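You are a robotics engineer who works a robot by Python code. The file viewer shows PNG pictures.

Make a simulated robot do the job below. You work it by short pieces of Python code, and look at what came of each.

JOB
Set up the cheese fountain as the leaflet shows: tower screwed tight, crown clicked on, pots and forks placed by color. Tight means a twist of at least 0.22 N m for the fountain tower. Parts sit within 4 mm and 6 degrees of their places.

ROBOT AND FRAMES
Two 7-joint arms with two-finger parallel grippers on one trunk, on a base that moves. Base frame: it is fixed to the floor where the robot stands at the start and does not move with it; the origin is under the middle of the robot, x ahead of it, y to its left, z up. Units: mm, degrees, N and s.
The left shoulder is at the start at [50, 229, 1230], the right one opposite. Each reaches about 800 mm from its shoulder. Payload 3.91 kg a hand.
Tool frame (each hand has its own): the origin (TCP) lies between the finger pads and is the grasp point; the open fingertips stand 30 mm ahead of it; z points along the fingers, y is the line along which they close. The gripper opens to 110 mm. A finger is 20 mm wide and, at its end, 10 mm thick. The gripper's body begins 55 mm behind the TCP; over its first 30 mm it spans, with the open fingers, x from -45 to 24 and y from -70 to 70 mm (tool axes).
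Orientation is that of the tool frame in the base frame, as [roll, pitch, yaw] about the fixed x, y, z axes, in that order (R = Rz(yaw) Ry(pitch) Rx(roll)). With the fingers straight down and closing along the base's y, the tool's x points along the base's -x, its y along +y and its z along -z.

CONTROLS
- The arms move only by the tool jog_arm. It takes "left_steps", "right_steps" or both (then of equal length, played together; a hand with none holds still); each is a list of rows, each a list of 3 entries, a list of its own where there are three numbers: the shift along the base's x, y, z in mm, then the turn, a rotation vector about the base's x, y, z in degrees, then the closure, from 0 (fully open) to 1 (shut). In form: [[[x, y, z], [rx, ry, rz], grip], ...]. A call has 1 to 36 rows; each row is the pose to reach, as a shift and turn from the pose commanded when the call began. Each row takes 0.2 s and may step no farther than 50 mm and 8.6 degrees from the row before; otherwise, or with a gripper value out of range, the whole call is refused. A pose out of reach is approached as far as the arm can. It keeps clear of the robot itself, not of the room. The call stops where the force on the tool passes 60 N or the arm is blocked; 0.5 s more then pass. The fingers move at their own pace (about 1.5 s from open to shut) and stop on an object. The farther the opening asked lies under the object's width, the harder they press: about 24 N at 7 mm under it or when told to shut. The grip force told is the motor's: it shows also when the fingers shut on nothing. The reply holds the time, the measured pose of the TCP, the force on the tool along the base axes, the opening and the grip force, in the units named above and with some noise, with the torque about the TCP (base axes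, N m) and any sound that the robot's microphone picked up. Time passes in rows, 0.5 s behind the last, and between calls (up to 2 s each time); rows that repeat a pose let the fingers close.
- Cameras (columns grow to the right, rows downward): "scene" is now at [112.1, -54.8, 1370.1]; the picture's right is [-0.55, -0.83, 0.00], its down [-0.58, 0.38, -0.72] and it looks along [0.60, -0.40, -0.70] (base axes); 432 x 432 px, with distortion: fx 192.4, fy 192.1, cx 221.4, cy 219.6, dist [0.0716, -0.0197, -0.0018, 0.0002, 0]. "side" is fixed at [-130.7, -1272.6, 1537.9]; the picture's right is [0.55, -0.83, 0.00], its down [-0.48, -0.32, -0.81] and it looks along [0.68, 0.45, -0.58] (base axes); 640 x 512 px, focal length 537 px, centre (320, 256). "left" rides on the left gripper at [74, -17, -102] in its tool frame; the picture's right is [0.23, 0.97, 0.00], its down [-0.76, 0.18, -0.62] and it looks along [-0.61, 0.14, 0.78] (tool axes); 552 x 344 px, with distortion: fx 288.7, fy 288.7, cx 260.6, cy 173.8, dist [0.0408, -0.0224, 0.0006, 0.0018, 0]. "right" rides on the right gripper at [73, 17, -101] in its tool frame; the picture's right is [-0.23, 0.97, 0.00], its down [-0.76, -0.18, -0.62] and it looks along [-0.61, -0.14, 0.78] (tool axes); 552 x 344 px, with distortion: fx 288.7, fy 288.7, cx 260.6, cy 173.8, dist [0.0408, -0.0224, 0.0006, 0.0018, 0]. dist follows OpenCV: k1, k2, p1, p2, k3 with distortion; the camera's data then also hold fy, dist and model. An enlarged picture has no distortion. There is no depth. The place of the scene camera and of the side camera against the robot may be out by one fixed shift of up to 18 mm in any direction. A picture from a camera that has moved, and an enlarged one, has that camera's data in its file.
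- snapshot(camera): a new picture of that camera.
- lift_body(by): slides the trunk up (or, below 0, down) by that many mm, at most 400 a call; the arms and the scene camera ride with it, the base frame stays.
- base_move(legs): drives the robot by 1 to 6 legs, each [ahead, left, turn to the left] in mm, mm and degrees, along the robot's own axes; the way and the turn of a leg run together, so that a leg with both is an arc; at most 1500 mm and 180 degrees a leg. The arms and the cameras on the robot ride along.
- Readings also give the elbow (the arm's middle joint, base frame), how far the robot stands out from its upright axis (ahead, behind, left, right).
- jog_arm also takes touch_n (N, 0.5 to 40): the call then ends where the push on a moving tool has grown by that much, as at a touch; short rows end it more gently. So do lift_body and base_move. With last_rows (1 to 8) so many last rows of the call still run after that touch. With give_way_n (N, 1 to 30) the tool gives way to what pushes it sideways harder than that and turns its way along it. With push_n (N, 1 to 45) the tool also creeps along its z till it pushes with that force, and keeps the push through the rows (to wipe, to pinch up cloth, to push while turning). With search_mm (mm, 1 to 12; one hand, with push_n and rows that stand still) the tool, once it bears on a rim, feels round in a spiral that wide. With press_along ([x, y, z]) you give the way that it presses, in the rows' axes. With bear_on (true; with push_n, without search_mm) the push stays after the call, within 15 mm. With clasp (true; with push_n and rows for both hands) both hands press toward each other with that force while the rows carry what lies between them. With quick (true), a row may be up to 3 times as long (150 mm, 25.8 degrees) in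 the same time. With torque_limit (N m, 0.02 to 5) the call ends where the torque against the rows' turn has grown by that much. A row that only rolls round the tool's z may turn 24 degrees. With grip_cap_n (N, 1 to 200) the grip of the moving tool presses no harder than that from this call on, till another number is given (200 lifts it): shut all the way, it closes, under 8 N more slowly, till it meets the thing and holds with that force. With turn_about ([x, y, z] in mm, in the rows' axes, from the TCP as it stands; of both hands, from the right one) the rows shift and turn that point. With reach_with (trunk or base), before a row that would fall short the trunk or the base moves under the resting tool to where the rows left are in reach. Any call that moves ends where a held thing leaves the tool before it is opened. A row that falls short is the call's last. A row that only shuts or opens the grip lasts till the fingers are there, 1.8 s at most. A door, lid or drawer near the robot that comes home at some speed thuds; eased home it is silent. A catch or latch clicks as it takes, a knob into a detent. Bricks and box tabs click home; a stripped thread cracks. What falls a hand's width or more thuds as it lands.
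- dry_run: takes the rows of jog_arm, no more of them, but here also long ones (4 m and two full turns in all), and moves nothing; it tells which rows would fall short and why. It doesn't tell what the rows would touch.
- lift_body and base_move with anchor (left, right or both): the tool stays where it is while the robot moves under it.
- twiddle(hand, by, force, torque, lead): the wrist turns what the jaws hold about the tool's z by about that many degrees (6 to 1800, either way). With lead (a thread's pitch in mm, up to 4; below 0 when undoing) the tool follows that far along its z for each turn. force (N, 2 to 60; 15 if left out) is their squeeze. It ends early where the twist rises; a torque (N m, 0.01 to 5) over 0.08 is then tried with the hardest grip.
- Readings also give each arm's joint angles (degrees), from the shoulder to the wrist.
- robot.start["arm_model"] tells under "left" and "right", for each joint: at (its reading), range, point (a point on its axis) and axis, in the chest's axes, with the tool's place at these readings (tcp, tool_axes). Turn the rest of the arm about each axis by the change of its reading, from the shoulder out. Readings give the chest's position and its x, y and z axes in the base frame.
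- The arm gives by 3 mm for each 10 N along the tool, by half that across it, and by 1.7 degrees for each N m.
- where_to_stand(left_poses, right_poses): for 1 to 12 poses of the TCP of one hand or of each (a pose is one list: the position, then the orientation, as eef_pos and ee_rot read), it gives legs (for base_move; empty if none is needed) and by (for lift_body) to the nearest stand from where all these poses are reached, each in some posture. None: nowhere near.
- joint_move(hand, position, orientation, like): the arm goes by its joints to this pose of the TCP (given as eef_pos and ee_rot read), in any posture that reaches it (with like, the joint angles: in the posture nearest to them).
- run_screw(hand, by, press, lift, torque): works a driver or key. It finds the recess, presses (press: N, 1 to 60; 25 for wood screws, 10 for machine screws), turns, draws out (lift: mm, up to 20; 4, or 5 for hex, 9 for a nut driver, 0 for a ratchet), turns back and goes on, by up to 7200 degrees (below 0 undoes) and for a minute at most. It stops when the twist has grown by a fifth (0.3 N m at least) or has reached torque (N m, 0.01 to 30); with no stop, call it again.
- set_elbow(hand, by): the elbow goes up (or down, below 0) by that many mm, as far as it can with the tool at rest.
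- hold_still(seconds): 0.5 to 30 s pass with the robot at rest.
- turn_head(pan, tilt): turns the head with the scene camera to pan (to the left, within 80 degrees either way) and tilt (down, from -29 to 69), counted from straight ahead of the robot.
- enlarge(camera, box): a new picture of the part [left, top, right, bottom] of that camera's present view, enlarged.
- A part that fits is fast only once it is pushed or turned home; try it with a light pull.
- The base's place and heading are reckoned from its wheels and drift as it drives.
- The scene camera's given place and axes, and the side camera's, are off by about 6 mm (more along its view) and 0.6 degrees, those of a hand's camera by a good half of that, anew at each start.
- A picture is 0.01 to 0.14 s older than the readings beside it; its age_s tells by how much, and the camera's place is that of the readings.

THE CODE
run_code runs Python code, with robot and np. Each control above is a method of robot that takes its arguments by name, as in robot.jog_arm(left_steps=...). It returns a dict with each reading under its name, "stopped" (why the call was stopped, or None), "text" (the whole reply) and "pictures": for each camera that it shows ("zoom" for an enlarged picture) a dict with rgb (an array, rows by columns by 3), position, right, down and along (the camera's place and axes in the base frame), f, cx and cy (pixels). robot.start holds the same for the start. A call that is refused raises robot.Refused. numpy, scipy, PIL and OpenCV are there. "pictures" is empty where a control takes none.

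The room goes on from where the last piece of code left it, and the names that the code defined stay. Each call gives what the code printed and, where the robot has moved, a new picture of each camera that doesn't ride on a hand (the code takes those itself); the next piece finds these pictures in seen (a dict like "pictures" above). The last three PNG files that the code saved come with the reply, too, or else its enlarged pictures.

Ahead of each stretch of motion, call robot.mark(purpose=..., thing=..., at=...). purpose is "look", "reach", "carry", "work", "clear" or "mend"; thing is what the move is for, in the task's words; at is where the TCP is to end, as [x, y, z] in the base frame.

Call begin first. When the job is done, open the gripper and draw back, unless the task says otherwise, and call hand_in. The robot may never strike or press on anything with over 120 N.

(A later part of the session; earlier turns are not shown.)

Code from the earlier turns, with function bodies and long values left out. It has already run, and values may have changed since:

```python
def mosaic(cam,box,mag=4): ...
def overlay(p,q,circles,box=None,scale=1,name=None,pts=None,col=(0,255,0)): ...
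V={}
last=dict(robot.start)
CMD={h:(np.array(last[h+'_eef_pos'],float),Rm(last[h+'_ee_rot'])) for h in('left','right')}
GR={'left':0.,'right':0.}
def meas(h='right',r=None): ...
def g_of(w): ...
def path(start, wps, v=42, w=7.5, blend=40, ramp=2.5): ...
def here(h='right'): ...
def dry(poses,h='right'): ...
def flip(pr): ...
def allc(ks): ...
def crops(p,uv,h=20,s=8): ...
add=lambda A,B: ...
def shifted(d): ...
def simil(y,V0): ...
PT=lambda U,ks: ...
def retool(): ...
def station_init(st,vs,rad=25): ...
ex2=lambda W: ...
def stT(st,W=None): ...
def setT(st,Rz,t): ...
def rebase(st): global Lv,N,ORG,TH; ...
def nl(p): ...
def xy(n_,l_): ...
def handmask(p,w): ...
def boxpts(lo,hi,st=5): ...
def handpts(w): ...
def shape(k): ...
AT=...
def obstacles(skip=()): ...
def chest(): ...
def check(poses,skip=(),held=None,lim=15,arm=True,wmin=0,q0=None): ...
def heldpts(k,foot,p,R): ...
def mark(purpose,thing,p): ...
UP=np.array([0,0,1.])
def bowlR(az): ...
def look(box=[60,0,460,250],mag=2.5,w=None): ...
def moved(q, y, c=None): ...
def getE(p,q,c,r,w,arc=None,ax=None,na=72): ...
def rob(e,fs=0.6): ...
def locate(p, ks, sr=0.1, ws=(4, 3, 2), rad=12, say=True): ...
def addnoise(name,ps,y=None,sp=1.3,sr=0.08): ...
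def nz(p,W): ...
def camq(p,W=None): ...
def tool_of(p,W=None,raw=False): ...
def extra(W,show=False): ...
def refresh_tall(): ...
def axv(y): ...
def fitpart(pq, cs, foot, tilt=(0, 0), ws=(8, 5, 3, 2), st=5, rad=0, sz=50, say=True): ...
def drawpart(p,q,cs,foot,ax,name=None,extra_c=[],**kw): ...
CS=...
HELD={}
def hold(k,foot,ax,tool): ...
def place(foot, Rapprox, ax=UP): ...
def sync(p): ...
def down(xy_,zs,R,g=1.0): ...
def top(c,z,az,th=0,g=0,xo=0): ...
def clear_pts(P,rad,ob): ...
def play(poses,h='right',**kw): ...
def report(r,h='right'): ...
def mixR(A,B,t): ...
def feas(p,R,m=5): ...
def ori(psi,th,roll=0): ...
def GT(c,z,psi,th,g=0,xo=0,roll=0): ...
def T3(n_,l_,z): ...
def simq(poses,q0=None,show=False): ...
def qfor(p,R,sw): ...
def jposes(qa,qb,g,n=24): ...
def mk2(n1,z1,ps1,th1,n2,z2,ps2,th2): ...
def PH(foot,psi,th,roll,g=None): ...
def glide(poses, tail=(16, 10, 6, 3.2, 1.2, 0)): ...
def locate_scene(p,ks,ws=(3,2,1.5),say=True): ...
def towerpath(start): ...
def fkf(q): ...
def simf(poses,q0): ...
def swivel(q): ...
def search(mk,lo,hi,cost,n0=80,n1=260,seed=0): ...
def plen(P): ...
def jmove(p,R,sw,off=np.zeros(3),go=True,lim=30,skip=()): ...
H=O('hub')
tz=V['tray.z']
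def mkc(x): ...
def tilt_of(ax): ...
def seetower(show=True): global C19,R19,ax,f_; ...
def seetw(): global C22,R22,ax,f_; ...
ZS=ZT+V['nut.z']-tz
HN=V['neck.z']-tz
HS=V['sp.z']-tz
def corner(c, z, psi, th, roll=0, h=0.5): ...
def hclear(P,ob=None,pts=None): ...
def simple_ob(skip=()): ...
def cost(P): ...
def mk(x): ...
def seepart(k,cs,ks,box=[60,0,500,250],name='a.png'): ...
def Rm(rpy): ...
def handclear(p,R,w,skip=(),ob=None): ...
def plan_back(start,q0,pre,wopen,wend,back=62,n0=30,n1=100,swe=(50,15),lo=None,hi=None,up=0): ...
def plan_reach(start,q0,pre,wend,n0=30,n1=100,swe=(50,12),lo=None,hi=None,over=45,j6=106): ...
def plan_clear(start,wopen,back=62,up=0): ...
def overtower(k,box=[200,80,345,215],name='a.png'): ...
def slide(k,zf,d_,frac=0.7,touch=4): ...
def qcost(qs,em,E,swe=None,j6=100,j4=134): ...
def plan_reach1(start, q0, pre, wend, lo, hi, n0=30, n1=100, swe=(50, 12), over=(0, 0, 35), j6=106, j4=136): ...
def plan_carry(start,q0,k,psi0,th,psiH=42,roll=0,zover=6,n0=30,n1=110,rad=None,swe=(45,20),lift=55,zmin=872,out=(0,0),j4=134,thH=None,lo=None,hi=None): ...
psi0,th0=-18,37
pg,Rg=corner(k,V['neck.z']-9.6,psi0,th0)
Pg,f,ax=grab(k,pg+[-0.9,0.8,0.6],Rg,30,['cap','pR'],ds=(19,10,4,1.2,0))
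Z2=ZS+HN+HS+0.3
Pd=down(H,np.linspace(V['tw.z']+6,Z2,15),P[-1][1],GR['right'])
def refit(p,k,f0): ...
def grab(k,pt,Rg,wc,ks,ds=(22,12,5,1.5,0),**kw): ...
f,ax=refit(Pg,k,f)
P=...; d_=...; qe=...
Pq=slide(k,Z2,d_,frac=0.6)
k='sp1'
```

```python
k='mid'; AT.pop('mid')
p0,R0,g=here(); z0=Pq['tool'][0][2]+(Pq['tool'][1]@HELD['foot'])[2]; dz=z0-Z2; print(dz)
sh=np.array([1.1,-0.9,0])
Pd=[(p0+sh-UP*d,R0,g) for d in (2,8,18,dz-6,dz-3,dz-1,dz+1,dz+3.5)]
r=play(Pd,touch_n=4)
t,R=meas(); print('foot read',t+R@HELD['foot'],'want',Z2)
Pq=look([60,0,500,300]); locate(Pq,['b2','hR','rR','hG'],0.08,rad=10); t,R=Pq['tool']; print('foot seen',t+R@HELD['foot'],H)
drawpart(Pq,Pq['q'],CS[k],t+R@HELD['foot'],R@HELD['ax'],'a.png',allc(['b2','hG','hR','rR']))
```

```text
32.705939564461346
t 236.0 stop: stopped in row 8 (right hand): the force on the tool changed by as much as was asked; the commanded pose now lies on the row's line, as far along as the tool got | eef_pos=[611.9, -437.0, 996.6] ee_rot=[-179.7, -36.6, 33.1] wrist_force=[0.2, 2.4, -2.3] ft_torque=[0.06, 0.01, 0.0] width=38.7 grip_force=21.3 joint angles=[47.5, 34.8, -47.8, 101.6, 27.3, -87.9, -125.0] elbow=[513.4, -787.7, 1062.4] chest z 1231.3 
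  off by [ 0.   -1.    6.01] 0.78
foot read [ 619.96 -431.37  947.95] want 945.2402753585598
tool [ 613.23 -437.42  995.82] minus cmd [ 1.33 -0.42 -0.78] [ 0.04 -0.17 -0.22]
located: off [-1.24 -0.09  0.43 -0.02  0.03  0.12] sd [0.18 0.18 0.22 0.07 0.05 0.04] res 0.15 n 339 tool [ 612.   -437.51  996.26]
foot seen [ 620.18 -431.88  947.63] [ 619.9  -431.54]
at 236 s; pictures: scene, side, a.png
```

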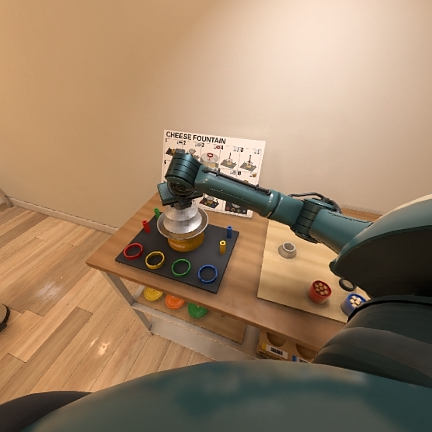

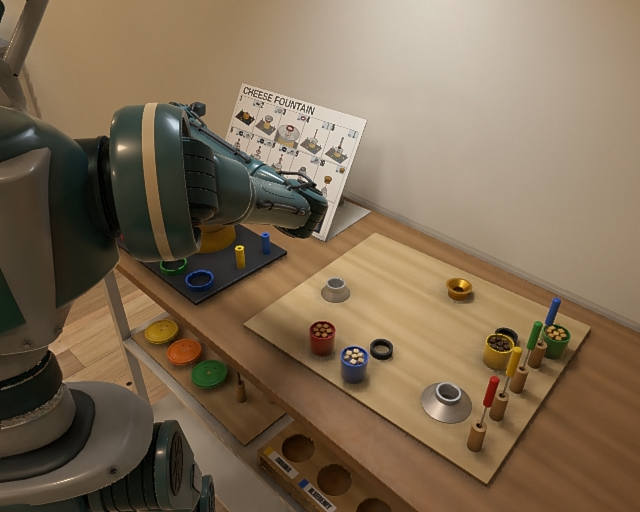

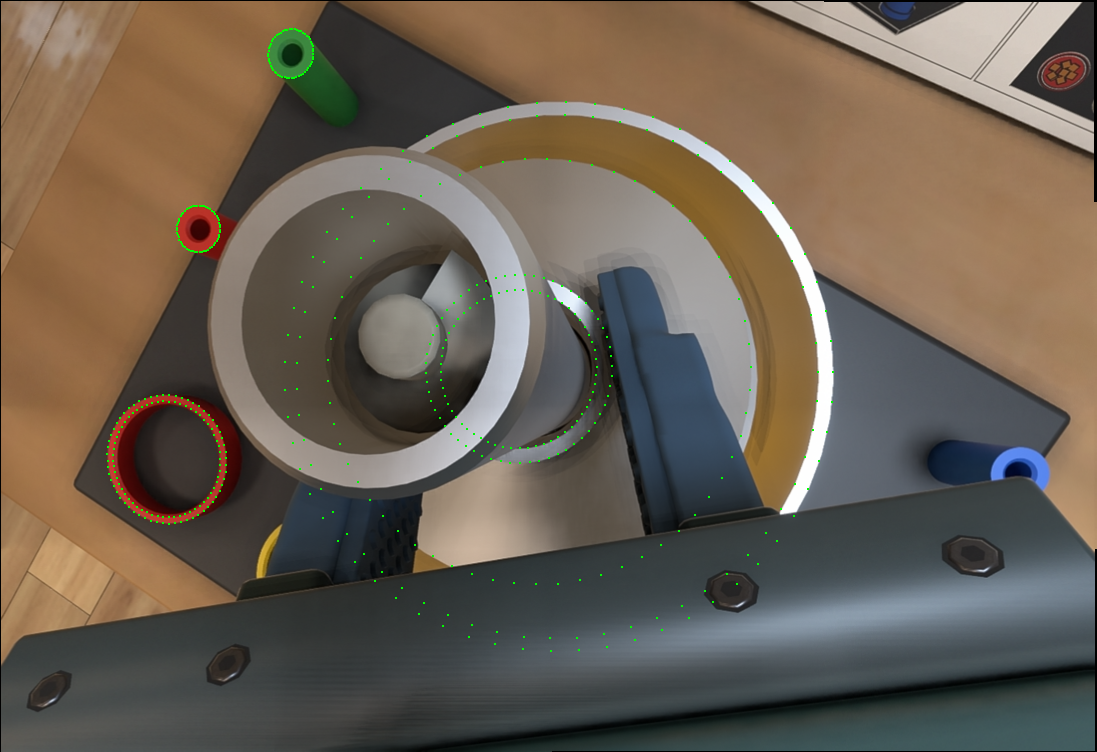

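```python
S=mosaic('scene',[150,170,222,242],6); S['st']='Ac'; locate_scene(S,['b2'])
qS=S['q']
overlay(S,qS,[(np.r_[H,ZS],64.1),(np.r_[H,Z2],53.3),(np.r_[H,ZS+HN],21)],name='a.png',scale=2)
```

```text
scene off [-0.09  0.1  -0.07  0.    0.    0.  ] res 0.1
at 236 s; pictures: a.png
```

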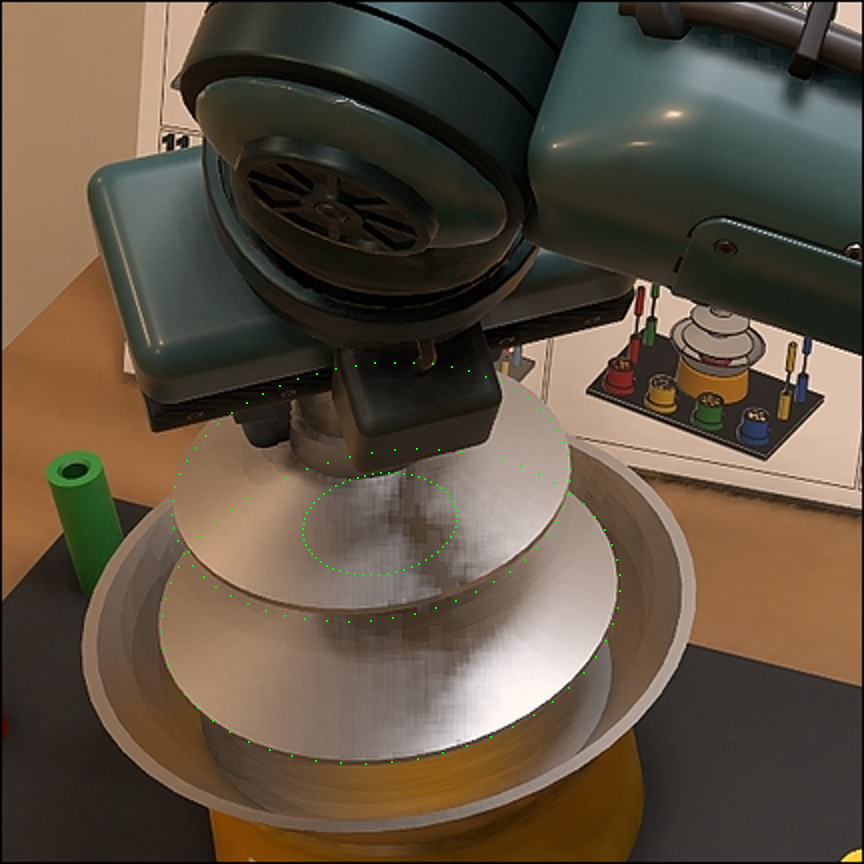

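```python
sync(Pq); p0,R0,g=here()
p1=p0+[0,0.3,-2.2]
AT['mid']=np.array([*H,Z2+0.4])
Pc=[(p1,R0,g)]+plan_clear((p1,R0,g),56,back=70); q1=simf(Pc,last['right_joint angles'])[0][-1]
k='sp1'; psi0,th0=-24,36
pg,Rg=corner(k,tz+1.8,psi0,th0)
P,qe=plan_reach(Pc[-1],q1,(pg+UP*28,Rg),56,lo=[600,-560,980,-10,620,-780,920,-40],hi=[740,-450,1090,45,830,-620,1060,30],over=30)
check(Pc+P); t_=dry(Pc+P)
check([(pg+UP*d,Rg,g_of(56)) for d in (28,14,0)],q0=qe,skip=(k,))
```

```text
search 75.2 [ 671. -450. 1090.   11.  784. -780. 1043.  -12.]
reach 23 [ -54.   21.   36.  131.    6.  -75. -108.] sw 68.0 [ -55.   21.  -45.  114.    6. -123. -121.] [ 50.  77.  51. 137.  46. -75. -90.] 6.7
clear: fing-mid -5.2@0.0, fing-tower -0.1@0.0, rail-tower 8.7@0.0
joints end [  39.  105. -108.  131.    9.  -64.  -31.] min [  39.   35. -108.  101.    9. -114. -125.] max [ 60. 120. -42. 137.  53. -60. -31.] err 0.2
30 rows: every row is in reach
clear: fing-table 1.8@0.8, bump-pR 9.7@0.8, bump-pB 9.7@0.8, fing-pB 11.5@0.8
joints end [ -52.   20.   32.  127.    2.  -71. -107.] min [ -54.   20.   32.  127.    2.  -75. -108.] max [ -52.   21.   36.  131.    6.  -71. -107.] err 0.1
at 236 s; pictures: scene, side
```

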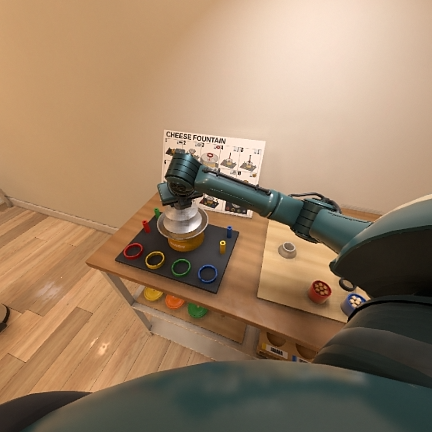

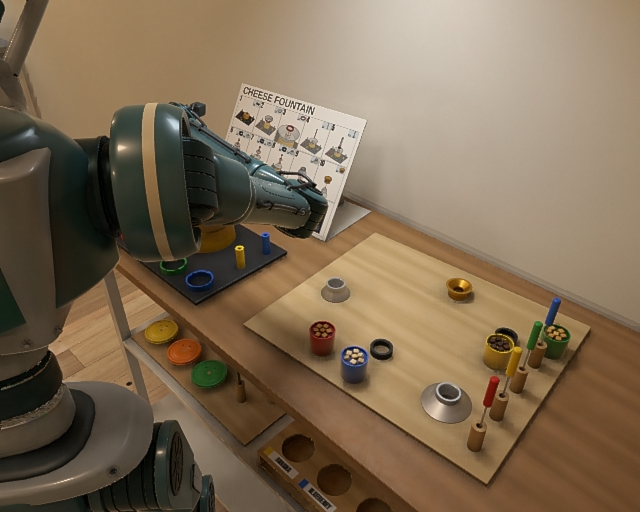

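```python
def plan_reach2(start,q0,pre,wend,lo,hi,n0=60,n1=260,swe=(50,12),over=35,j6=106,j4=135,seed=0,clr=25):
    ge=g_of(wend); ob=simple_ob()
    def mk(x): return path(start,[(T3(x[0],x[1],x[2]),ori(x[3],x[4]),ge),(T3(x[5],x[6],x[7]),ori(x[8],x[9]),ge),(pre[0]+UP*over,pre[1],ge),(pre[0],pre[1],ge)],v=42,w=7,blend=[120,120,40,0],ramp=2.5)
    def cost(P): return qcost(*simf(P,q0),swe=swe,j6=j6,j4=j4)+plen(P)+max(0,clr-hclear(P[2:-3],ob))*0.7
    x=search(mk,lo,hi,cost,n0,n1,seed); P=glide(mk(x),(9,4,1,0)); qs,em,E=simf(P,q0); print('reach',len(P),qs[-1].round(0),'sw',swivel(qs[-1]).round(),qs.min(0).round(0),qs.max(0).round(0),round(em,1)); return P,qs[-1]
import time
t0=time.time()
print(nl(Pc[-1][0]),Pc[-1][0][2],q1,swivel(q1))
res=[]
for seed in (0,1):
    res.append(plan_reach2(Pc[-1],q1,(pg+UP*28,Rg),56,[600,-600,930,-10,20,650,-850,900,-50,20],[800,-440,1120,60,60,880,-600,1060,40,60],seed=seed))
print(time.time()-t0)
```

```text
[ 653.23 -355.3 ] 1050.1652395997069 [  49.83   36.88  -45.18  112.94   31.25  -99.03 -122.34] 54.81851097633011
search 40.9 [ 716. -600. 1084.   17.   20.  776. -842.  951.  -21.   20.]
reach 21 [ -50.   15.   38.  131.    5.  -75. -115.] sw 61.0 [ -50.   15.  -44.  114.    5. -108. -124.] [  49.   75.   52.  135.   64.  -75. -107.] 15.2
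search 44.7 [ 699. -493.  986.   -3.   20.  845. -779. 1042.   -2.   20.]
reach 26 [ -51.   17.   37.  131.    5.  -75. -113.] sw 63.0 [ -52.   17.  -45.  113.    5. -112. -128.] [ 49.  74.  53. 135.  59. -75. -95.] 8.4
38.01258325576782
at 236 s; pictures: none, as the robot has not moved
```

```python
c,Rz=chest()
for sw in(25,35,40,45,55):
    q_=qfor(Pc[-1][0],Pc[-1][1],sw); print(sw,q_.round(0),(Rz@fkf(q_)[2][3]+c).round(0))
q1b=qfor(Pc[-1][0],Pc[-1][1],35)
P,qe=plan_reach2(Pc[-1],q1b,(pg+UP*28,Rg),56,[600,-600,930,-10,25,650,-850,900,-50,25],[800,-440,1120,60,50,880,-600,1060,40,50],n0=40,n1=200,swe=(45,10))
check(P,q0=q1b)
```

```text
25 [  35.   16.  -21.  113.    9. -108. -147.] [ 441. -738.  997.]
35 [  39.   24.  -28.  113.   17. -106. -138.] [ 470. -760. 1018.]
40 [  41.   27.  -32.  113.   21. -105. -134.] [ 484. -770. 1031.]
45 [  44.   31.  -36.  113.   25. -103. -130.] [ 497. -778. 1045.]
55 [  50.   37.  -45.  113.   31.  -99. -122.] [ 520. -794. 1077.]
search 14.6 [ 726. -528. 1004.   32.   35.  734. -788.  923.   -8.   34.]
reach 19 [ -47.   11.   40.  131.    4.  -76. -120.] sw 55.0 [ -47.   11.  -27.  114.    4. -106. -138.] [  38.   45.   43.  135.   26.  -76. -120.] 1.1
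clear: 
joints end [ -46.   11.   40.  131.    4.  -76. -121.] min [ -47.   11.  -27.  114.    4. -106. -138.] max [  38.   44.   43.  136.   26.  -76. -121.] err 0.2
at 236 s; pictures: none, as the robot has not moved
```

```python
mark('clear','middle tier',Pc[-1][0]); r=play(Pc)
mark('reach','second spacer',pg)
r=robot.set_elbow(hand='right',by=-55); report(r)
q1=np.array(last['right_joint angles']); qs,em,E=simf(P,q1); print(swivel(q1),qs.min(0).round(),qs.max(0).round(),em, meas()[0]-CMD['right'][0])
if qs[:,1].max()<62 and qs[:,5].min()>-111 and np.linalg.norm(meas()[0]-CMD['right'][0])<4 and 'every row' in dry(P):
    r=play(P)
    Pk,fk_=seepart(k,CS[k],['pR','pB','small','cap','crown'],box=[60,0,500,300])
```

```text
t 237.9 stop: None | eef_pos=[575.8, -460.1, 1050.0] ee_rot=[179.8, -36.7, 33.2] wrist_force=[-0.2, 0.3, 0.0] ft_torque=[-0.01, -0.04, -0.01] width=55.5 grip_force=0.1 joint angles=[50.2, 36.7, -45.8, 113.0, 31.1, -99.5, -121.8] elbow=[520.3, -792.3, 1078.1] chest z 1231.3 
t 238.8 stop: None | eef_pos=[576.1, -460.4, 1049.8] ee_rot=[179.9, -36.5, 33.2] wrist_force=[0.2, 0.4, -0.2] ft_torque=[-0.02, -0.04, -0.04] width=55.5 grip_force=0.0 joint angles=[39.3, 24.6, -29.3, 113.0, 18.0, -106.0, -136.6] elbow=[474.1, -764.4, 1024.6] chest z 1231.8 
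36.34624630370754 [ -48.   13.  -28.  114.    4. -106. -137.] [  38.   47.   42.  135.   27.  -75. -118.] 1.1381756885504692 [-0.96 -0.14 -0.37]
19 rows: every row is in reach
t 243.0 stop: None | eef_pos=[524.7, -956.4, 868.7] ee_rot=[179.8, -35.9, -33.1] wrist_force=[0.1, -0.1, 0.8] ft_torque=[0.0, -0.01, 0.0] width=55.5 grip_force=0.1 joint angles=[-47.4, 12.2, 38.9, 131.4, 4.0, -75.9, -118.7] elbow=[157.4, -1013.7, 1017.6] chest z 1231.8 
tool [ 525.06 -958.05  868.12] minus cmd [ 1.32 -1.61 -0.72] [-0.02  0.18 -0.26]
located: off [0.6  0.76 0.21 0.   0.   0.03] sd [0.14 0.2  0.13 0.08 0.08 0.04] res 0.1 n 44 tool [ 525.66 -957.29  868.33]
located-read [ 0.96 -0.89 -0.37] located-cmd [ 1.92 -0.84 -0.51] [-0.01  0.18 -0.23]
part: foot [ 531.36 -961.35  808.93] tilt [ 0. -0.] sd [0.04 0.04 0.15 0.05 0.05] res 0.08 n 144
sp1 moved [0.03 0.01 0.05]
at 243 s; pictures: scene, side, a.png
```

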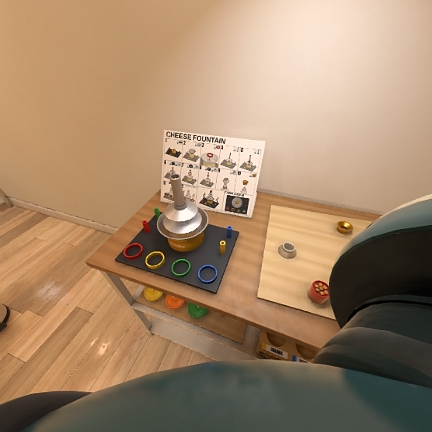

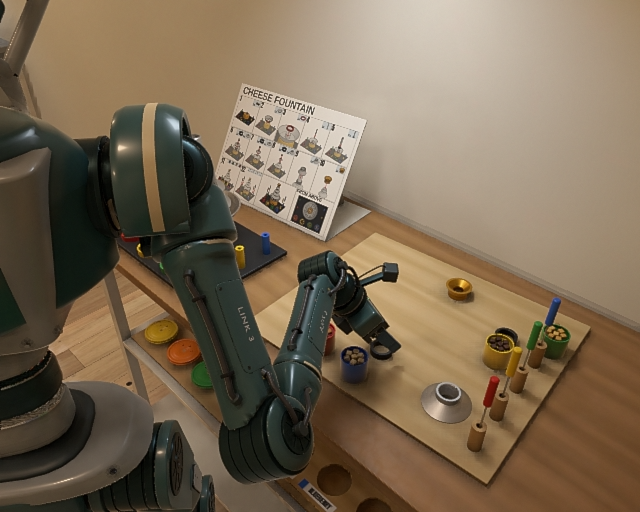

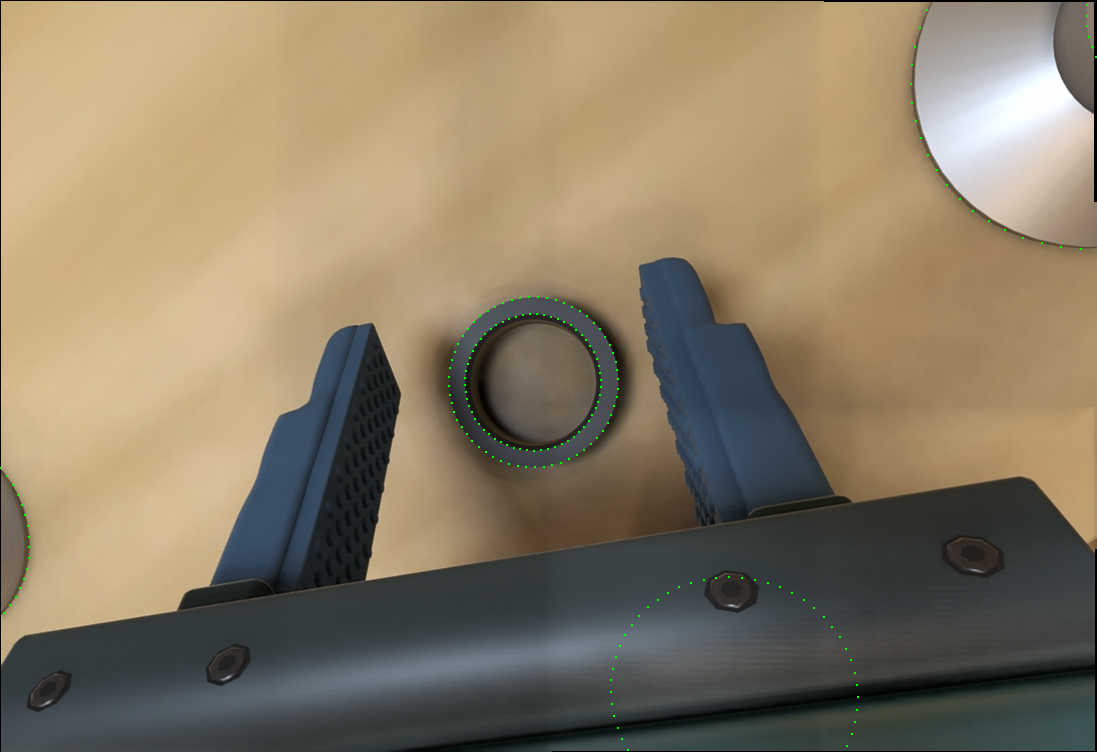

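```python
Pg,f,ax=grab(k,pg+[-1.3,0.5,0.4],Rg,32,['small','cap'])
hold(k,f,UP,Pg['tool']); print(HELD['foot'])
S=mosaic('scene',[150,170,222,242],6); S['st']='Ac'; locate_scene(S,['b2'])
fm,axm=fitpart([(S,S['q'])],[(0,53.3,None),(HN,20,None)],np.r_[H,Z2],ws=(4,2),st=1,sz=5)
Z3=fm[2]+HN; print('Z3',Z3)
overlay(S,S['q'],[(np.r_[H,ZS],64.1),(fm,53.3),(fm+UP*HN,20)],name='a.png',scale=1.5)
P,qe=plan_carry(here(),last['right_joint angles'],k,psi0,th0,psiH=42,zmin=900,swe=(42,8),j4=135,out=(20,0),lift=50)
check(P,held=HELD['pts'],wmin=42); dry(P)
Pd=down(H,np.linspace(V['tw.z']+6,Z3,15),P[-1][1],GR['right']); check(Pd,q0=qe,wmin=42)
```

```text
t 245.0 stop: None | eef_pos=[523.1, -956.8, 841.0] ee_rot=[179.8, -35.9, -33.1] wrist_force=[0.7, -0.8, -0.3] ft_torque=[-0.05, -0.01, 0.0] width=40.7 grip_force=22.3 joint angles=[-46.9, 10.9, 35.9, 127.3, 0.8, -71.3, -117.4] elbow=[150.0, -1011.3, 1013.4] chest z 1231.8 
tool [ 523.25 -957.13  840.72] minus cmd [ 0.82 -1.19 -0.52] [-0.1   0.09 -0.23]
located: off [ 0.42  1.05 -0.8   0.   -0.    0.  ] sd [0.35 1.32 2.31 0.08 0.08 0.08] res 0.11 n 13 tool [ 523.67 -956.08  839.92]
located-cmd [ 1.24 -0.14 -1.32]
part: foot [ 531.31 -961.15  808.07] tilt [0.08 0.09] sd [0.18 0.18 0.22 0.86 0.82] res 0.1 n 122
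sp1 moved [-0.02  0.22 -0.82]
[-11.3   -0.01  31.15]
scene off [-0.11  0.09 -0.11  0.    0.    0.  ] res 0.1
part: foot [ 621.92 -430.68  944.75] tilt [ 0.5  -0.98] sd [1.14 0.54 1.01 0.22 0.25] res 0.21 n 110
Z3 972.4685342761483
search 16.9 [ 797. -616.  962.   35.  740.   55.]
carry 25 [  57.   30.  -38.  102.   32. -104. -132.] sw 47.0 [ -47.   12.  -38.  102.    2. -106. -148.] [  58.   66.   41.  134.   51.  -72. -118.] 1.8
clear: held-table 8.5@0.0, held-tower 9.5@0.99, fing-table 10.2@0.0, fing-tower 11.0@0.99
joints end [  57.   29.  -38.  102.   31. -105. -133.] min [ -47.   12.  -38.  102.    2. -106. -148.] max [  58.   65.   41.  134.   51.  -72. -118.] err 0.2
25 rows: every row is in reach
clear: fing-mid 1.5@0.93, fing-tower 6.2@0.47, rail-tower 7.3@0.93
joints end [  45.   32.  -42.  101.   25.  -91. -130.] min [  45.   30.  -42.  101.   25. -104. -132.] max [  57.   32.  -38.  103.   32.  -91. -130.] err 0.2
at 245 s; pictures: scene, side, b.png, a.png
```

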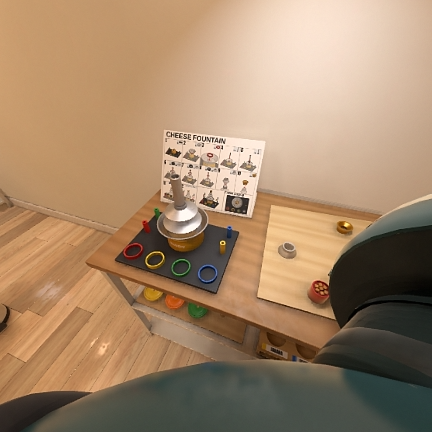

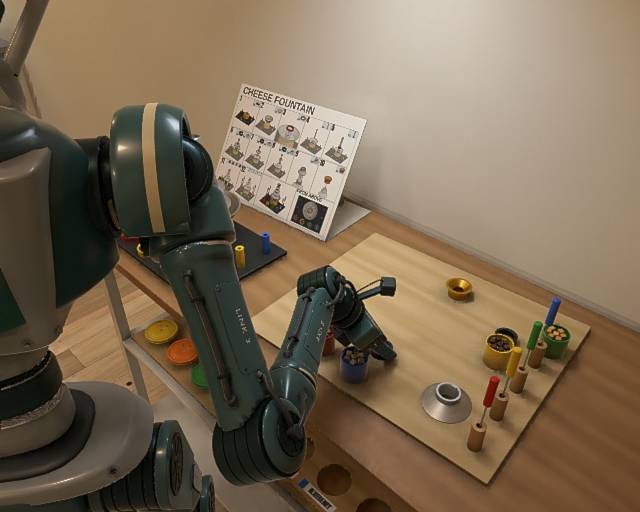

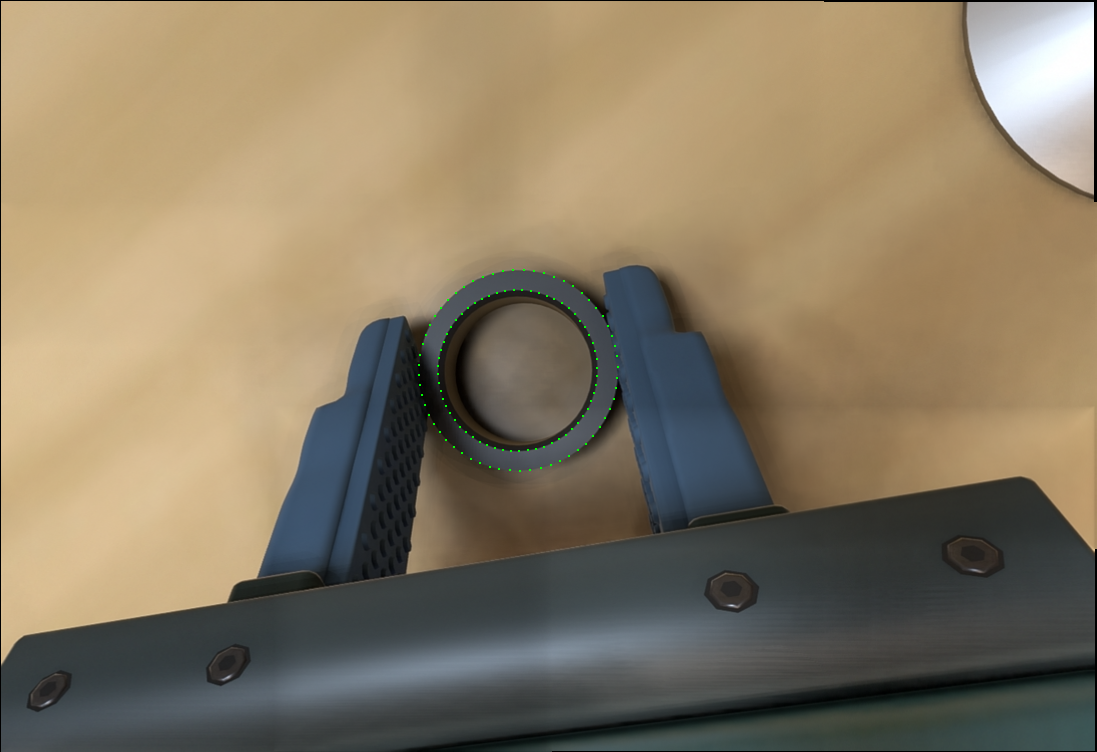

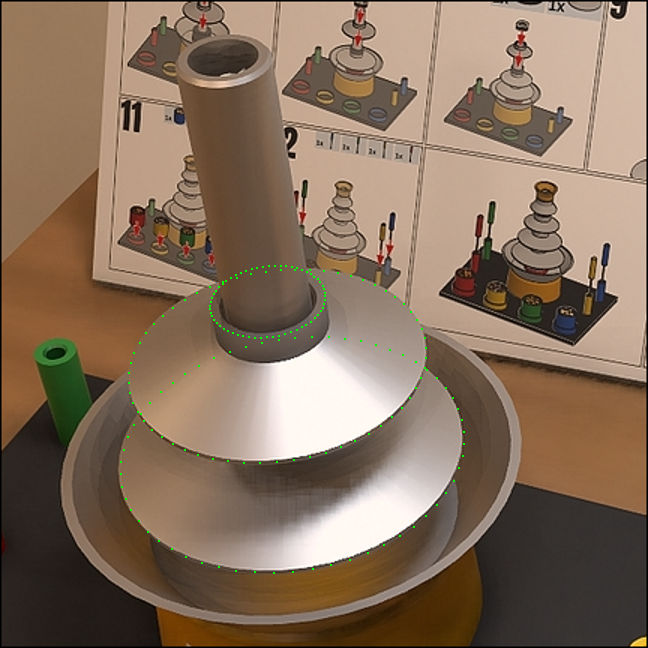

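```python
Z3=Z2+0.4+HN
mark('carry','second spacer',place([*H,Z3],P[-1][1])[0]); r=play(P); d_=overtower(k)
```

```text
t 250.4 stop: None | eef_pos=[614.0, -438.1, 1111.6] ee_rot=[179.7, -36.2, 33.3] wrist_force=[0.1, -0.1, -0.1] ft_torque=[0.01, -0.01, 0.01] width=40.7 grip_force=23.1 joint angles=[58.5, 31.0, -39.9, 102.8, 33.2, -104.0, -131.0] elbow=[530.3, -752.7, 1096.8] chest z 1228.7 
tool [ 613.94 -437.6  1109.29] minus cmd [ 1.74 -1.12 -0.2 ] [ 0.05 -0.26  0.05]
part: foot [ 621.84 -432.55 1077.45] tilt [ 0.11 -0.11] sd [0.16 0.16 0.15 0.74 0.77] res 0.29 n 117
inliers 140 part-tower [ 1.79 -1.95  5.86] cmd part-tower [0. 0. 6.] slip [ 0.06  0.08 -0.03] read-cmd [ 1.81 -1.62  2.11]
at 250 s; pictures: scene, side, a.png
```

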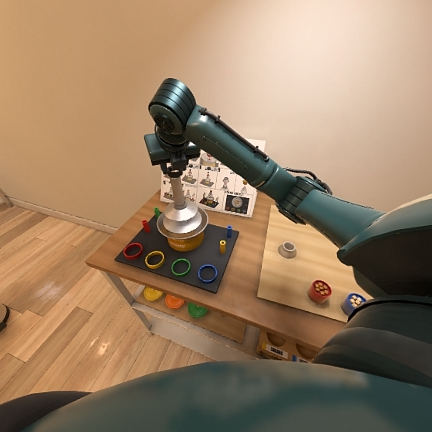

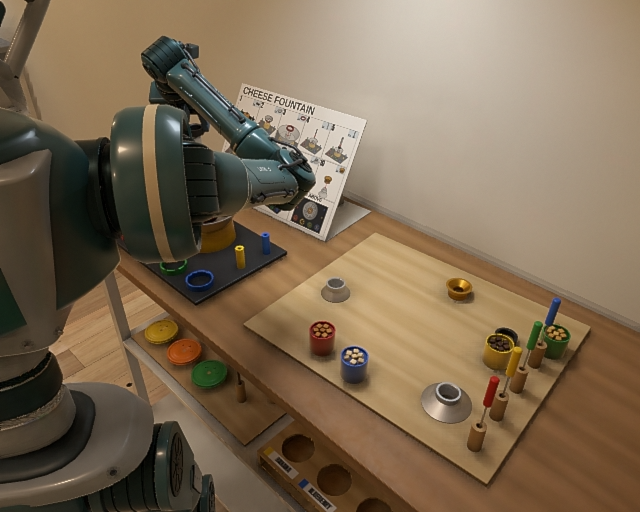

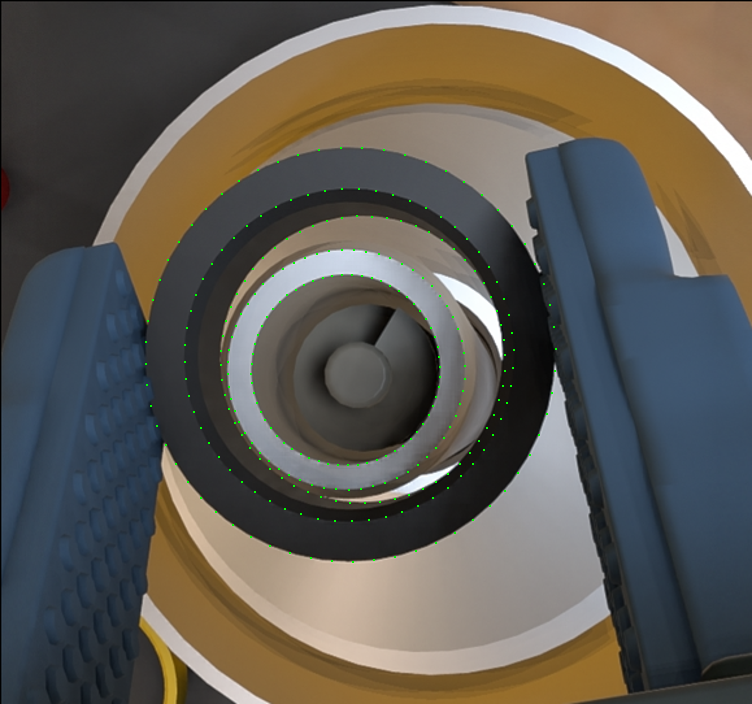

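```python
def slide(k,zf,d_,frac=0.6,touch=4.5):
    Hc=H-frac*d_[:2]; Rc=CMD['right'][1]; g=GR['right']; zt=V['tw.z']; n=max(2,int((zt-16-zf)/12))
    zs=[zt+4.5,zt+2,zt,zt-3]+list(np.linspace(zt-10,zf+6,n))+[zf+3,zf+1,zf-1,zf-3.5]
    Pd=[(*place([*(Hc+(H-Hc)*min(0.5,max(0,(zt-z)/100))),z],Rc),g) for z in zs]
    r=play(Pd,touch_n=touch)
    t,R=meas(); print('foot read',t+R@HELD['foot'],'want',zf)
    p=look([60,0,500,300]); locate(p,['b2','hR','rR','hG'],0.08,rad=10); t,R=p['tool']; print('foot seen',t+R@HELD['foot'],H)
    z=(t[2]+meas()[0][2])/2; Z_=np.array([x[0] for x in Pd])[::-1]
    CMD['right']=(np.array([np.interp(z,Z_[:,2],Z_[:,0]),np.interp(z,Z_[:,2],Z_[:,1]),z]),Pd[-1][1]); print('seen-line',t-CMD['right'][0])
    drawpart(p,p['q'],CS[k],t+R@HELD['foot'],R@HELD['ax'],'a.png',allc(['b2','hG','hR','rR']))
    return p
off=np.array([1.3,-0.9,-0.3]); CMD['right']=(CMD['right'][0]+off,CMD['right'][1])
Pq=slide(k,Z3,d_-off)
```

```text
t 256.4 stop: stopped in row 14 (right hand): the force on the tool changed by as much as was asked; the commanded pose now lies on the row's line, as far along as the tool got | eef_pos=[611.1, -434.8, 1005.8] ee_rot=[179.7, -36.2, 33.3] wrist_force=[0.5, -0.5, 0.4] ft_torque=[0.0, 0.06, 0.0] width=40.7 grip_force=22.2 joint angles=[47.5, 32.9, -45.0, 101.4, 26.6, -91.0, -127.4] elbow=[512.0, -779.5, 1058.8] chest z 1228.6 
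  off by [-0.95  1.36  4.09] 0.26
foot read [ 618.94 -429.83  973.99] want 973.3609463494547
tool [ 610.83 -435.46 1005.27] minus cmd [-0.27 -0.66 -0.53] [-0.1   0.04 -0.07]
located: off [ 1.06 -0.38  0.54  0.01 -0.05  0.08] sd [0.18 0.18 0.21 0.06 0.05 0.03] res 0.14 n 347 tool [ 611.88 -435.84 1005.81]
foot seen [ 619.72 -430.92  973.99] [ 619.9  -431.54]
seen-line [-0.16  0.32  0.  ]
at 256 s; pictures: scene, side, a.png
```

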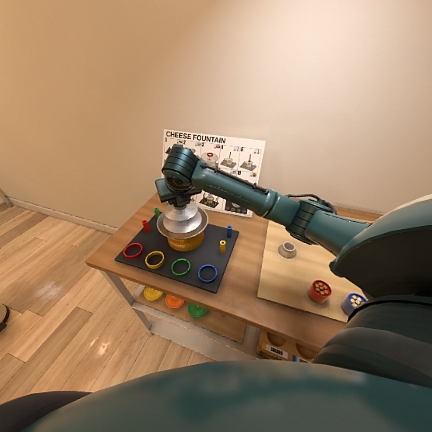

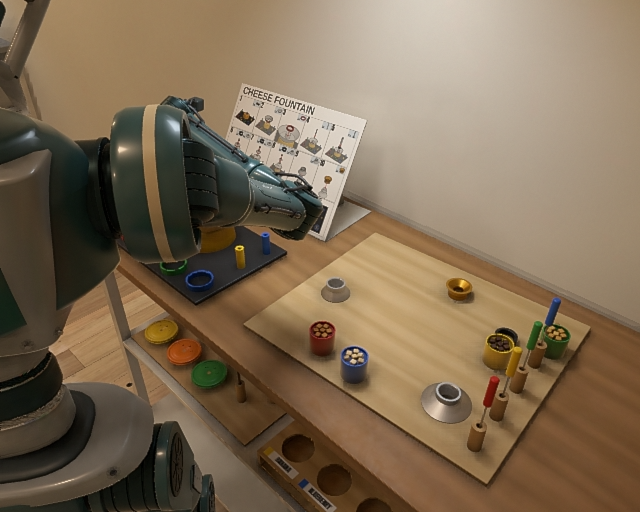

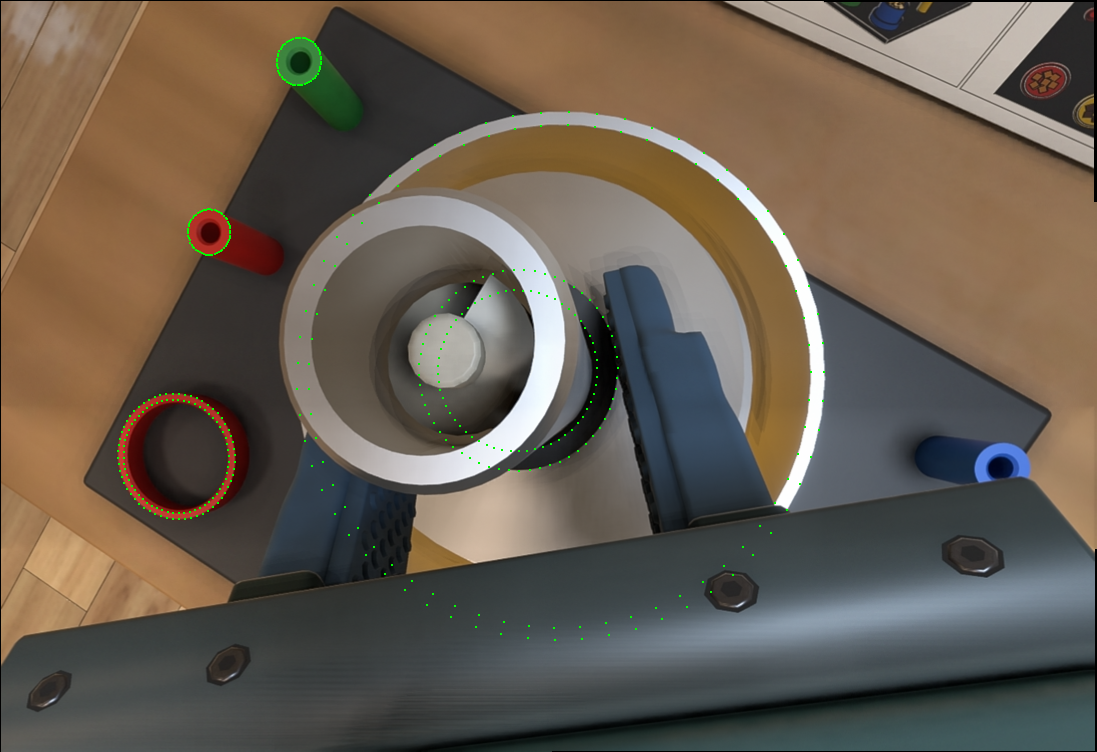

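```python
AT['sp1']=np.array([*H,Z3+0.3]); Z4=Z3+0.3+HS+0.2
k='small'
for th in (15,25,35):
    p,R=corner(H,Z4+18.3,42,th); print(th,handclear(p,R,56,('big','sp2','mid','sp1')), 'over',feas(*corner(H,V['tw.z']+26+18,42,th)),feas(*corner(H,V['tw.z']+26+18,55,th)))
    for psi in range(-90,21,10):
        p,R=corner(k,V['neck.z']-9.6,psi,th); c=handclear(p,R,54,(k,))
        if c[0][1][0]>8: print(k,th,psi,c,feas(p,R))
```

```text
15 [('tower', (13.3, 'fing')), ('hub', (99.8, 'fing'))] over d 494 sw 60..130 at 60: [  80.   30.  -54.   80.   62. -109. -131.] ez 1193 d 493 sw 55..130 at 55: [  77.   30.  -48.   80.   60. -109. -146.] ez 1180
small 15 -90 [('fR', (21.0, 'cam')), ('fY', (41.8, 'cam'))] d 400 sw -20..75 at 50: [ -39.   19.   67.  106.   28. -101.  -90.] ez 1000
small 15 -80 [('fR', (22.0, 'cam')), ('fY', (32.3, 'cam'))] d 395 sw -20..75 at 50: [ -40.   17.   68.  107.   28.  -99. -100.] ez 1000
small 15 -70 [('fY', (24.9, 'cam')), ('fR', (27.8, 'cam'))] d 390 sw -15..75 at 50: [ -40.   16.   69.  108.   29.  -96. -111.] ez 999
small 15 -60 [('fY', (21.3, 'cam')), ('fR', (31.7, 'rail'))] d 387 sw -5..75 at 50: [ -40.   14.   69.  109.   30.  -94. -121.] ez 998
small 15 -50 [('fY', (21.1, 'cam')), ('fR', (21.9, 'rail'))] d 386 sw 10..75 at 50: [ -41.   13.   70.  109.   32.  -91. -132.] ez 998
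small 15 -40 [('fR', (15.3, 'rail')), ('fY', (19.7, 'cam'))] d 385 sw -20..75 at 50: [ -41.   12.   71.  109.   34.  -89. -143.] ez 998
small 15 -30 [('fR', (15.0, 'rail')), ('fY', (19.2, 'cam'))] d 386 sw -20..75 at 50: [ -41.   12.   73.  109.   36.  -88. -154.] ez 998
small 15 -20 [('fR', (15.0, 'rail')), ('fY', (23.9, 'cam'))] d 388 sw -20..75 at 50: [ -41.   11.   74.  109.   39.  -87. -165.] ez 999
small 15 -10 [('fR', (12.4, 'rail')), ('standY', (31.3, 'fing'))] d 392 sw -20..75 at 70: [ -57.   16.   66.  108.   52.  -74. -165.] ez 1061
25 [('tower', (13.3, 'fing')), ('hub', (99.8, 'fing'))] over d 457 sw 55..130 at 55: [  73.   31.  -47.   91.   50. -108. -130.] ez 1161 d 455 sw 45..130 at 50: [  69.   31.  -41.   91.   51. -107. -145.] ez 1147
small 25 -90 [('standY', (44.1, 'fing')), ('fR', (46.1, 'cam'))] d 388 sw -20..80 at 50: [ -38.   18.   62.  109.   17. -102.  -86.] ez 995
small 25 -80 [('standR', (42.6, 'fing')), ('fR', (43.0, 'cam'))] d 378 sw -20..80 at 50: [-39.  16.  62. 111.  16. -98. -96.] ez 994
small 25 -70 [('standR', (37.8, 'fing')), ('fR', (42.0, 'cam'))] d 370 sw -20..75 at 50: [ -40.   13.   64.  113.   17.  -93. -107.] ez 993
small 25 -60 [('standR', (34.8, 'fing')), ('fR', (43.3, 'cam'))] d 364 sw -5..75 at 50: [ -40.   10.   65.  114.   18.  -89. -117.] ez 993
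small 25 -50 [('standR', (32.7, 'fing')), ('fR', (36.4, 'rail'))] d 361 sw 5..75 at 50: [ -41.    8.   67.  115.   21.  -85. -129.] ez 992
small 25 -40 [('fR', (26.2, 'rail')), ('standR', (31.1, 'fing'))] d 360 sw -20..75 at 50: [ -41.    6.   69.  115.   25.  -81. -141.] ez 992
small 25 -30 [('fR', (18.1, 'rail')), ('standR', (32.0, 'fing'))] d 362 sw -20..75 at 50: [ -41.    5.   71.  115.   30.  -78. -153.] ez 992
small 25 -20 [('fR', (15.0, 'rail')), ('standR', (32.0, 'fing'))] d 366 sw -20..75 at 50: [ -41.    4.   73.  114.   35.  -76. -166.] ez 993
small 25 -10 [('fR', (12.4, 'rail')), ('standR', (30.0, 'fing'))] d 373 sw -20..75 at 70: [ -57.    9.   66.  112.   47.  -63. -166.] ez 1055
35 [('tower', (13.3, 'fing')), ('hub', (99.8, 'fing'))] over d 422 sw 45..130 at 50: [  65.   31.  -41.  100.   38. -107. -131.] ez 1126 d 418 sw 35..130 at 50: [  64.   34.  -39.  101.   45. -101. -143.] ez 1125
small 35 -90 [('standY', (45.8, 'fing')), ('standR', (50.4, 'fing'))] d 384 sw -20..85 at 50: [ -37.   18.   55.  110.    5. -104.  -83.] ez 990
small 35 -80 [('standR', (44.3, 'fing')), ('standY', (51.4, 'fing'))] d 369 sw -20..80 at 50: [-38.  14.  56. 113.   4. -98. -92.] ez 989
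small 35 -70 [('standR', (39.3, 'fing')), ('fR', (48.8, 'fing'))] d 358 sw -20..80 at 50: [ -39.   11.   57.  116.    4.  -91. -102.] ez 989
small 35 -60 [('standR', (35.9, 'fing')), ('fR', (45.4, 'fing'))] d 349 sw -10..75 at 50: [ -40.    7.   60.  118.    5.  -84. -113.] ez 989
small 35 -50 [('standR', (34.7, 'fing')), ('fR', (44.2, 'fing'))] d 344 sw 5..75 at 50: [ -41.    3.   62.  119.    9.  -77. -125.] ez 989
small 35 -40 [('standR', (32.7, 'fing')), ('fR', (39.8, 'rail'))] d 343 sw -20..75 at 50: [ -41.   -0.   66.  119.   14.  -71. -138.] ez 989
small 35 -30 [('fR', (28.5, 'rail')), ('standR', (32.0, 'fing'))] d 345 sw -20..75 at 50: [ -41.   -2.   69.  119.   22.  -66. -153.] ez 989
small 35 -20 [('fR', (18.5, 'rail')), ('standR', (32.0, 'fing'))] d 352 sw -20..75 at 55: [ -44.   -2.   70.  117.   31.  -61. -164.] ez 1002
small 35 -10 [('fR', (12.4, 'rail')), ('standR', (29.4, 'fing'))] d 362 sw -20..75 at 35: [-28.  -6.  85. 115.  37. -71. 166.] ez 954
at 256 s; pictures: none, as the robot has not moved
```

```python
psi0,th0=-58,38
pg,Rg=corner(k,V['neck.z']-9.6,psi0,th0)
Pc=plan_clear(here(),56,back=68); q1=simf(Pc,last['right_joint angles'])[0][-1]; print(q1,swivel(q1))
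P,qe=plan_reach2(Pc[-1],q1,(pg+UP*26,Rg),56,[600,-600,930,-10,25,650,-920,900,-60,25],[800,-440,1120,60,50,880,-650,1060,40,50],n0=40,n1=200,swe=(50,10))
check(Pc+P); t_=dry(Pc+P)
```

```text
[  50.24   34.39  -42.15  111.96   31.   -102.43 -124.97] 51.65247554087939
search 35.9 [ 711. -512. 1120.   43.   27.  826. -650.  978.   36.   48.]
reach 29 [ -43.    7.   60.  122.    5.  -85. -113.] sw 52.0 [ -44.    7.  -41.  113.    5. -107. -149.] [  50.   75.   63.  134.   59.  -63. -113.] 8.0
clear: fing-sp1 6.8@0.0, rail-tower 7.3@0.0, fing-mid 8.2@0.0, fing-tower 12.9@0.01
joints end [ -41.    6.   61.  122.    4.  -85. -115.] min [ -43.    6.  -45.  101.    4. -107. -151.] max [  50.   75.   64.  134.   59.  -64. -115.] err 0.2
35 rows: every row is in reach
at 256 s; pictures: scene, side
```

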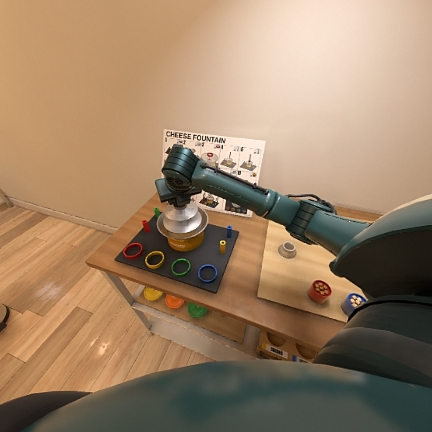

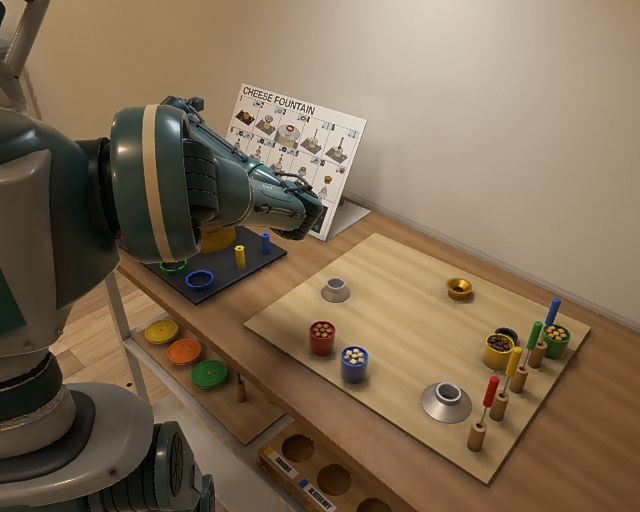

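```python
def plan_clear2(start,wopen,back,up):
    p0,R0,_=start; go=g_of(wopen); a=R0[:,2].copy(); a[2]=0; a/=np.linalg.norm(a)
    return [(p0,R0,go)]+path((p0,R0,go),[(p0-back*a+up*UP,R0,go)],v=30,ramp=2)
Pc=plan_clear2(here(),58,42,6); q1=simf(Pc,last['right_joint angles'])[0][-1]; print(q1,swivel(q1))
P,qe=plan_reach2(Pc[-1],q1,(pg+UP*26,Rg),56,[600,-600,900,-10,25,650,-920,900,-60,25],[800,-430,1120,60,55,880,-650,1060,40,55],n0=40,n1=220,swe=(50,12))
check(Pc+P); t_=dry(Pc+P)
c0=list(last['chest position']); last['chest position']=[c0[0],c0[1],c0[2]+50]
print('trunk +50')
for kk,z,ps,th in(('sp3',tz+1.5,-25,24),('sp3',tz+1.5,-72,37),('crown',tz+14,-35,20),('crown',tz+14,-35,35),('cap',827,-20,37),('small',827,-58,38)):
    print(kk,ps,th,feas(*corner(kk,z,ps,th)))
for th in(20,25,30,37): print('over',th,feas(*corner(H,V['tw.z']+26+2,42,th)))
last['chest position']=c0
```

```text
[  44.53   35.45  -44.46  111.23   26.9   -96.09 -123.56] 52.89254914855603
search 34.0 [ 720. -510. 1065.   24.   25.  763. -920.  958.  -37.   25.]
reach 24 [ -51.   12.   55.  122.    9.  -84. -102.] sw 63.0 [ -53.   12.  -44.  112.    9. -107. -123.] [  44.   74.   62.  132.   56.  -84. -101.] 8.8
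clear: rail-tower 7.3@0.0, fing-sp1 7.8@0.02, fing-mid 9.1@0.0, fing-tower 13.9@0.01
joints end [ -50.   11.   56.  122.    8.  -84. -104.] min [ -51.   11.  -45.  101.    8. -107. -128.] max [  48.   75.   62.  132.   56.  -84. -102.] err 0.2
29 rows: every row is in reach
trunk +50
sp3 -25 24 d 539 sw -20..120 at 50: [ -23.   40.   52.   64.   33.  -62. -156.] ez 1063
sp3 -72 37 d 550 sw -20..130 at 50: [-12.  42.  36.  59.   4. -75. -93.] ez 1059
crown -35 20 d 553 sw -20..130 at 50: [  -2.   48.   25.   58.   28.  -71. -128.] ez 1078
crown -35 35 d 524 sw -20..130 at 50: [  -8.   42.   26.   70.   10.  -66. -116.] ez 1054
cap -20 37 d 386 sw -20..130 at 50: [-17.  35.   0. 109.  -4. -86. -95.] ez 1029
small -58 38 d 379 sw -10..85 at 50: [ -38.    4.   55.  111.   -3.  -73. -111.] ez 1030
over 20 d 467 sw 45..130 at 50: [  64.   29.  -43.   88.   45. -107. -134.] ez 1168
over 25 d 449 sw 40..130 at 50: [  61.   30.  -42.   93.   42. -105. -132.] ez 1158
over 30 d 432 sw 35..130 at 50: [  58.   31.  -42.   98.   37. -103. -131.] ez 1148
over 37 d 409 sw 5..130 at 50: [  55.   32.  -41.  104.   31. -100. -130.] ez 1134
at 256 s; pictures: scene, side
```

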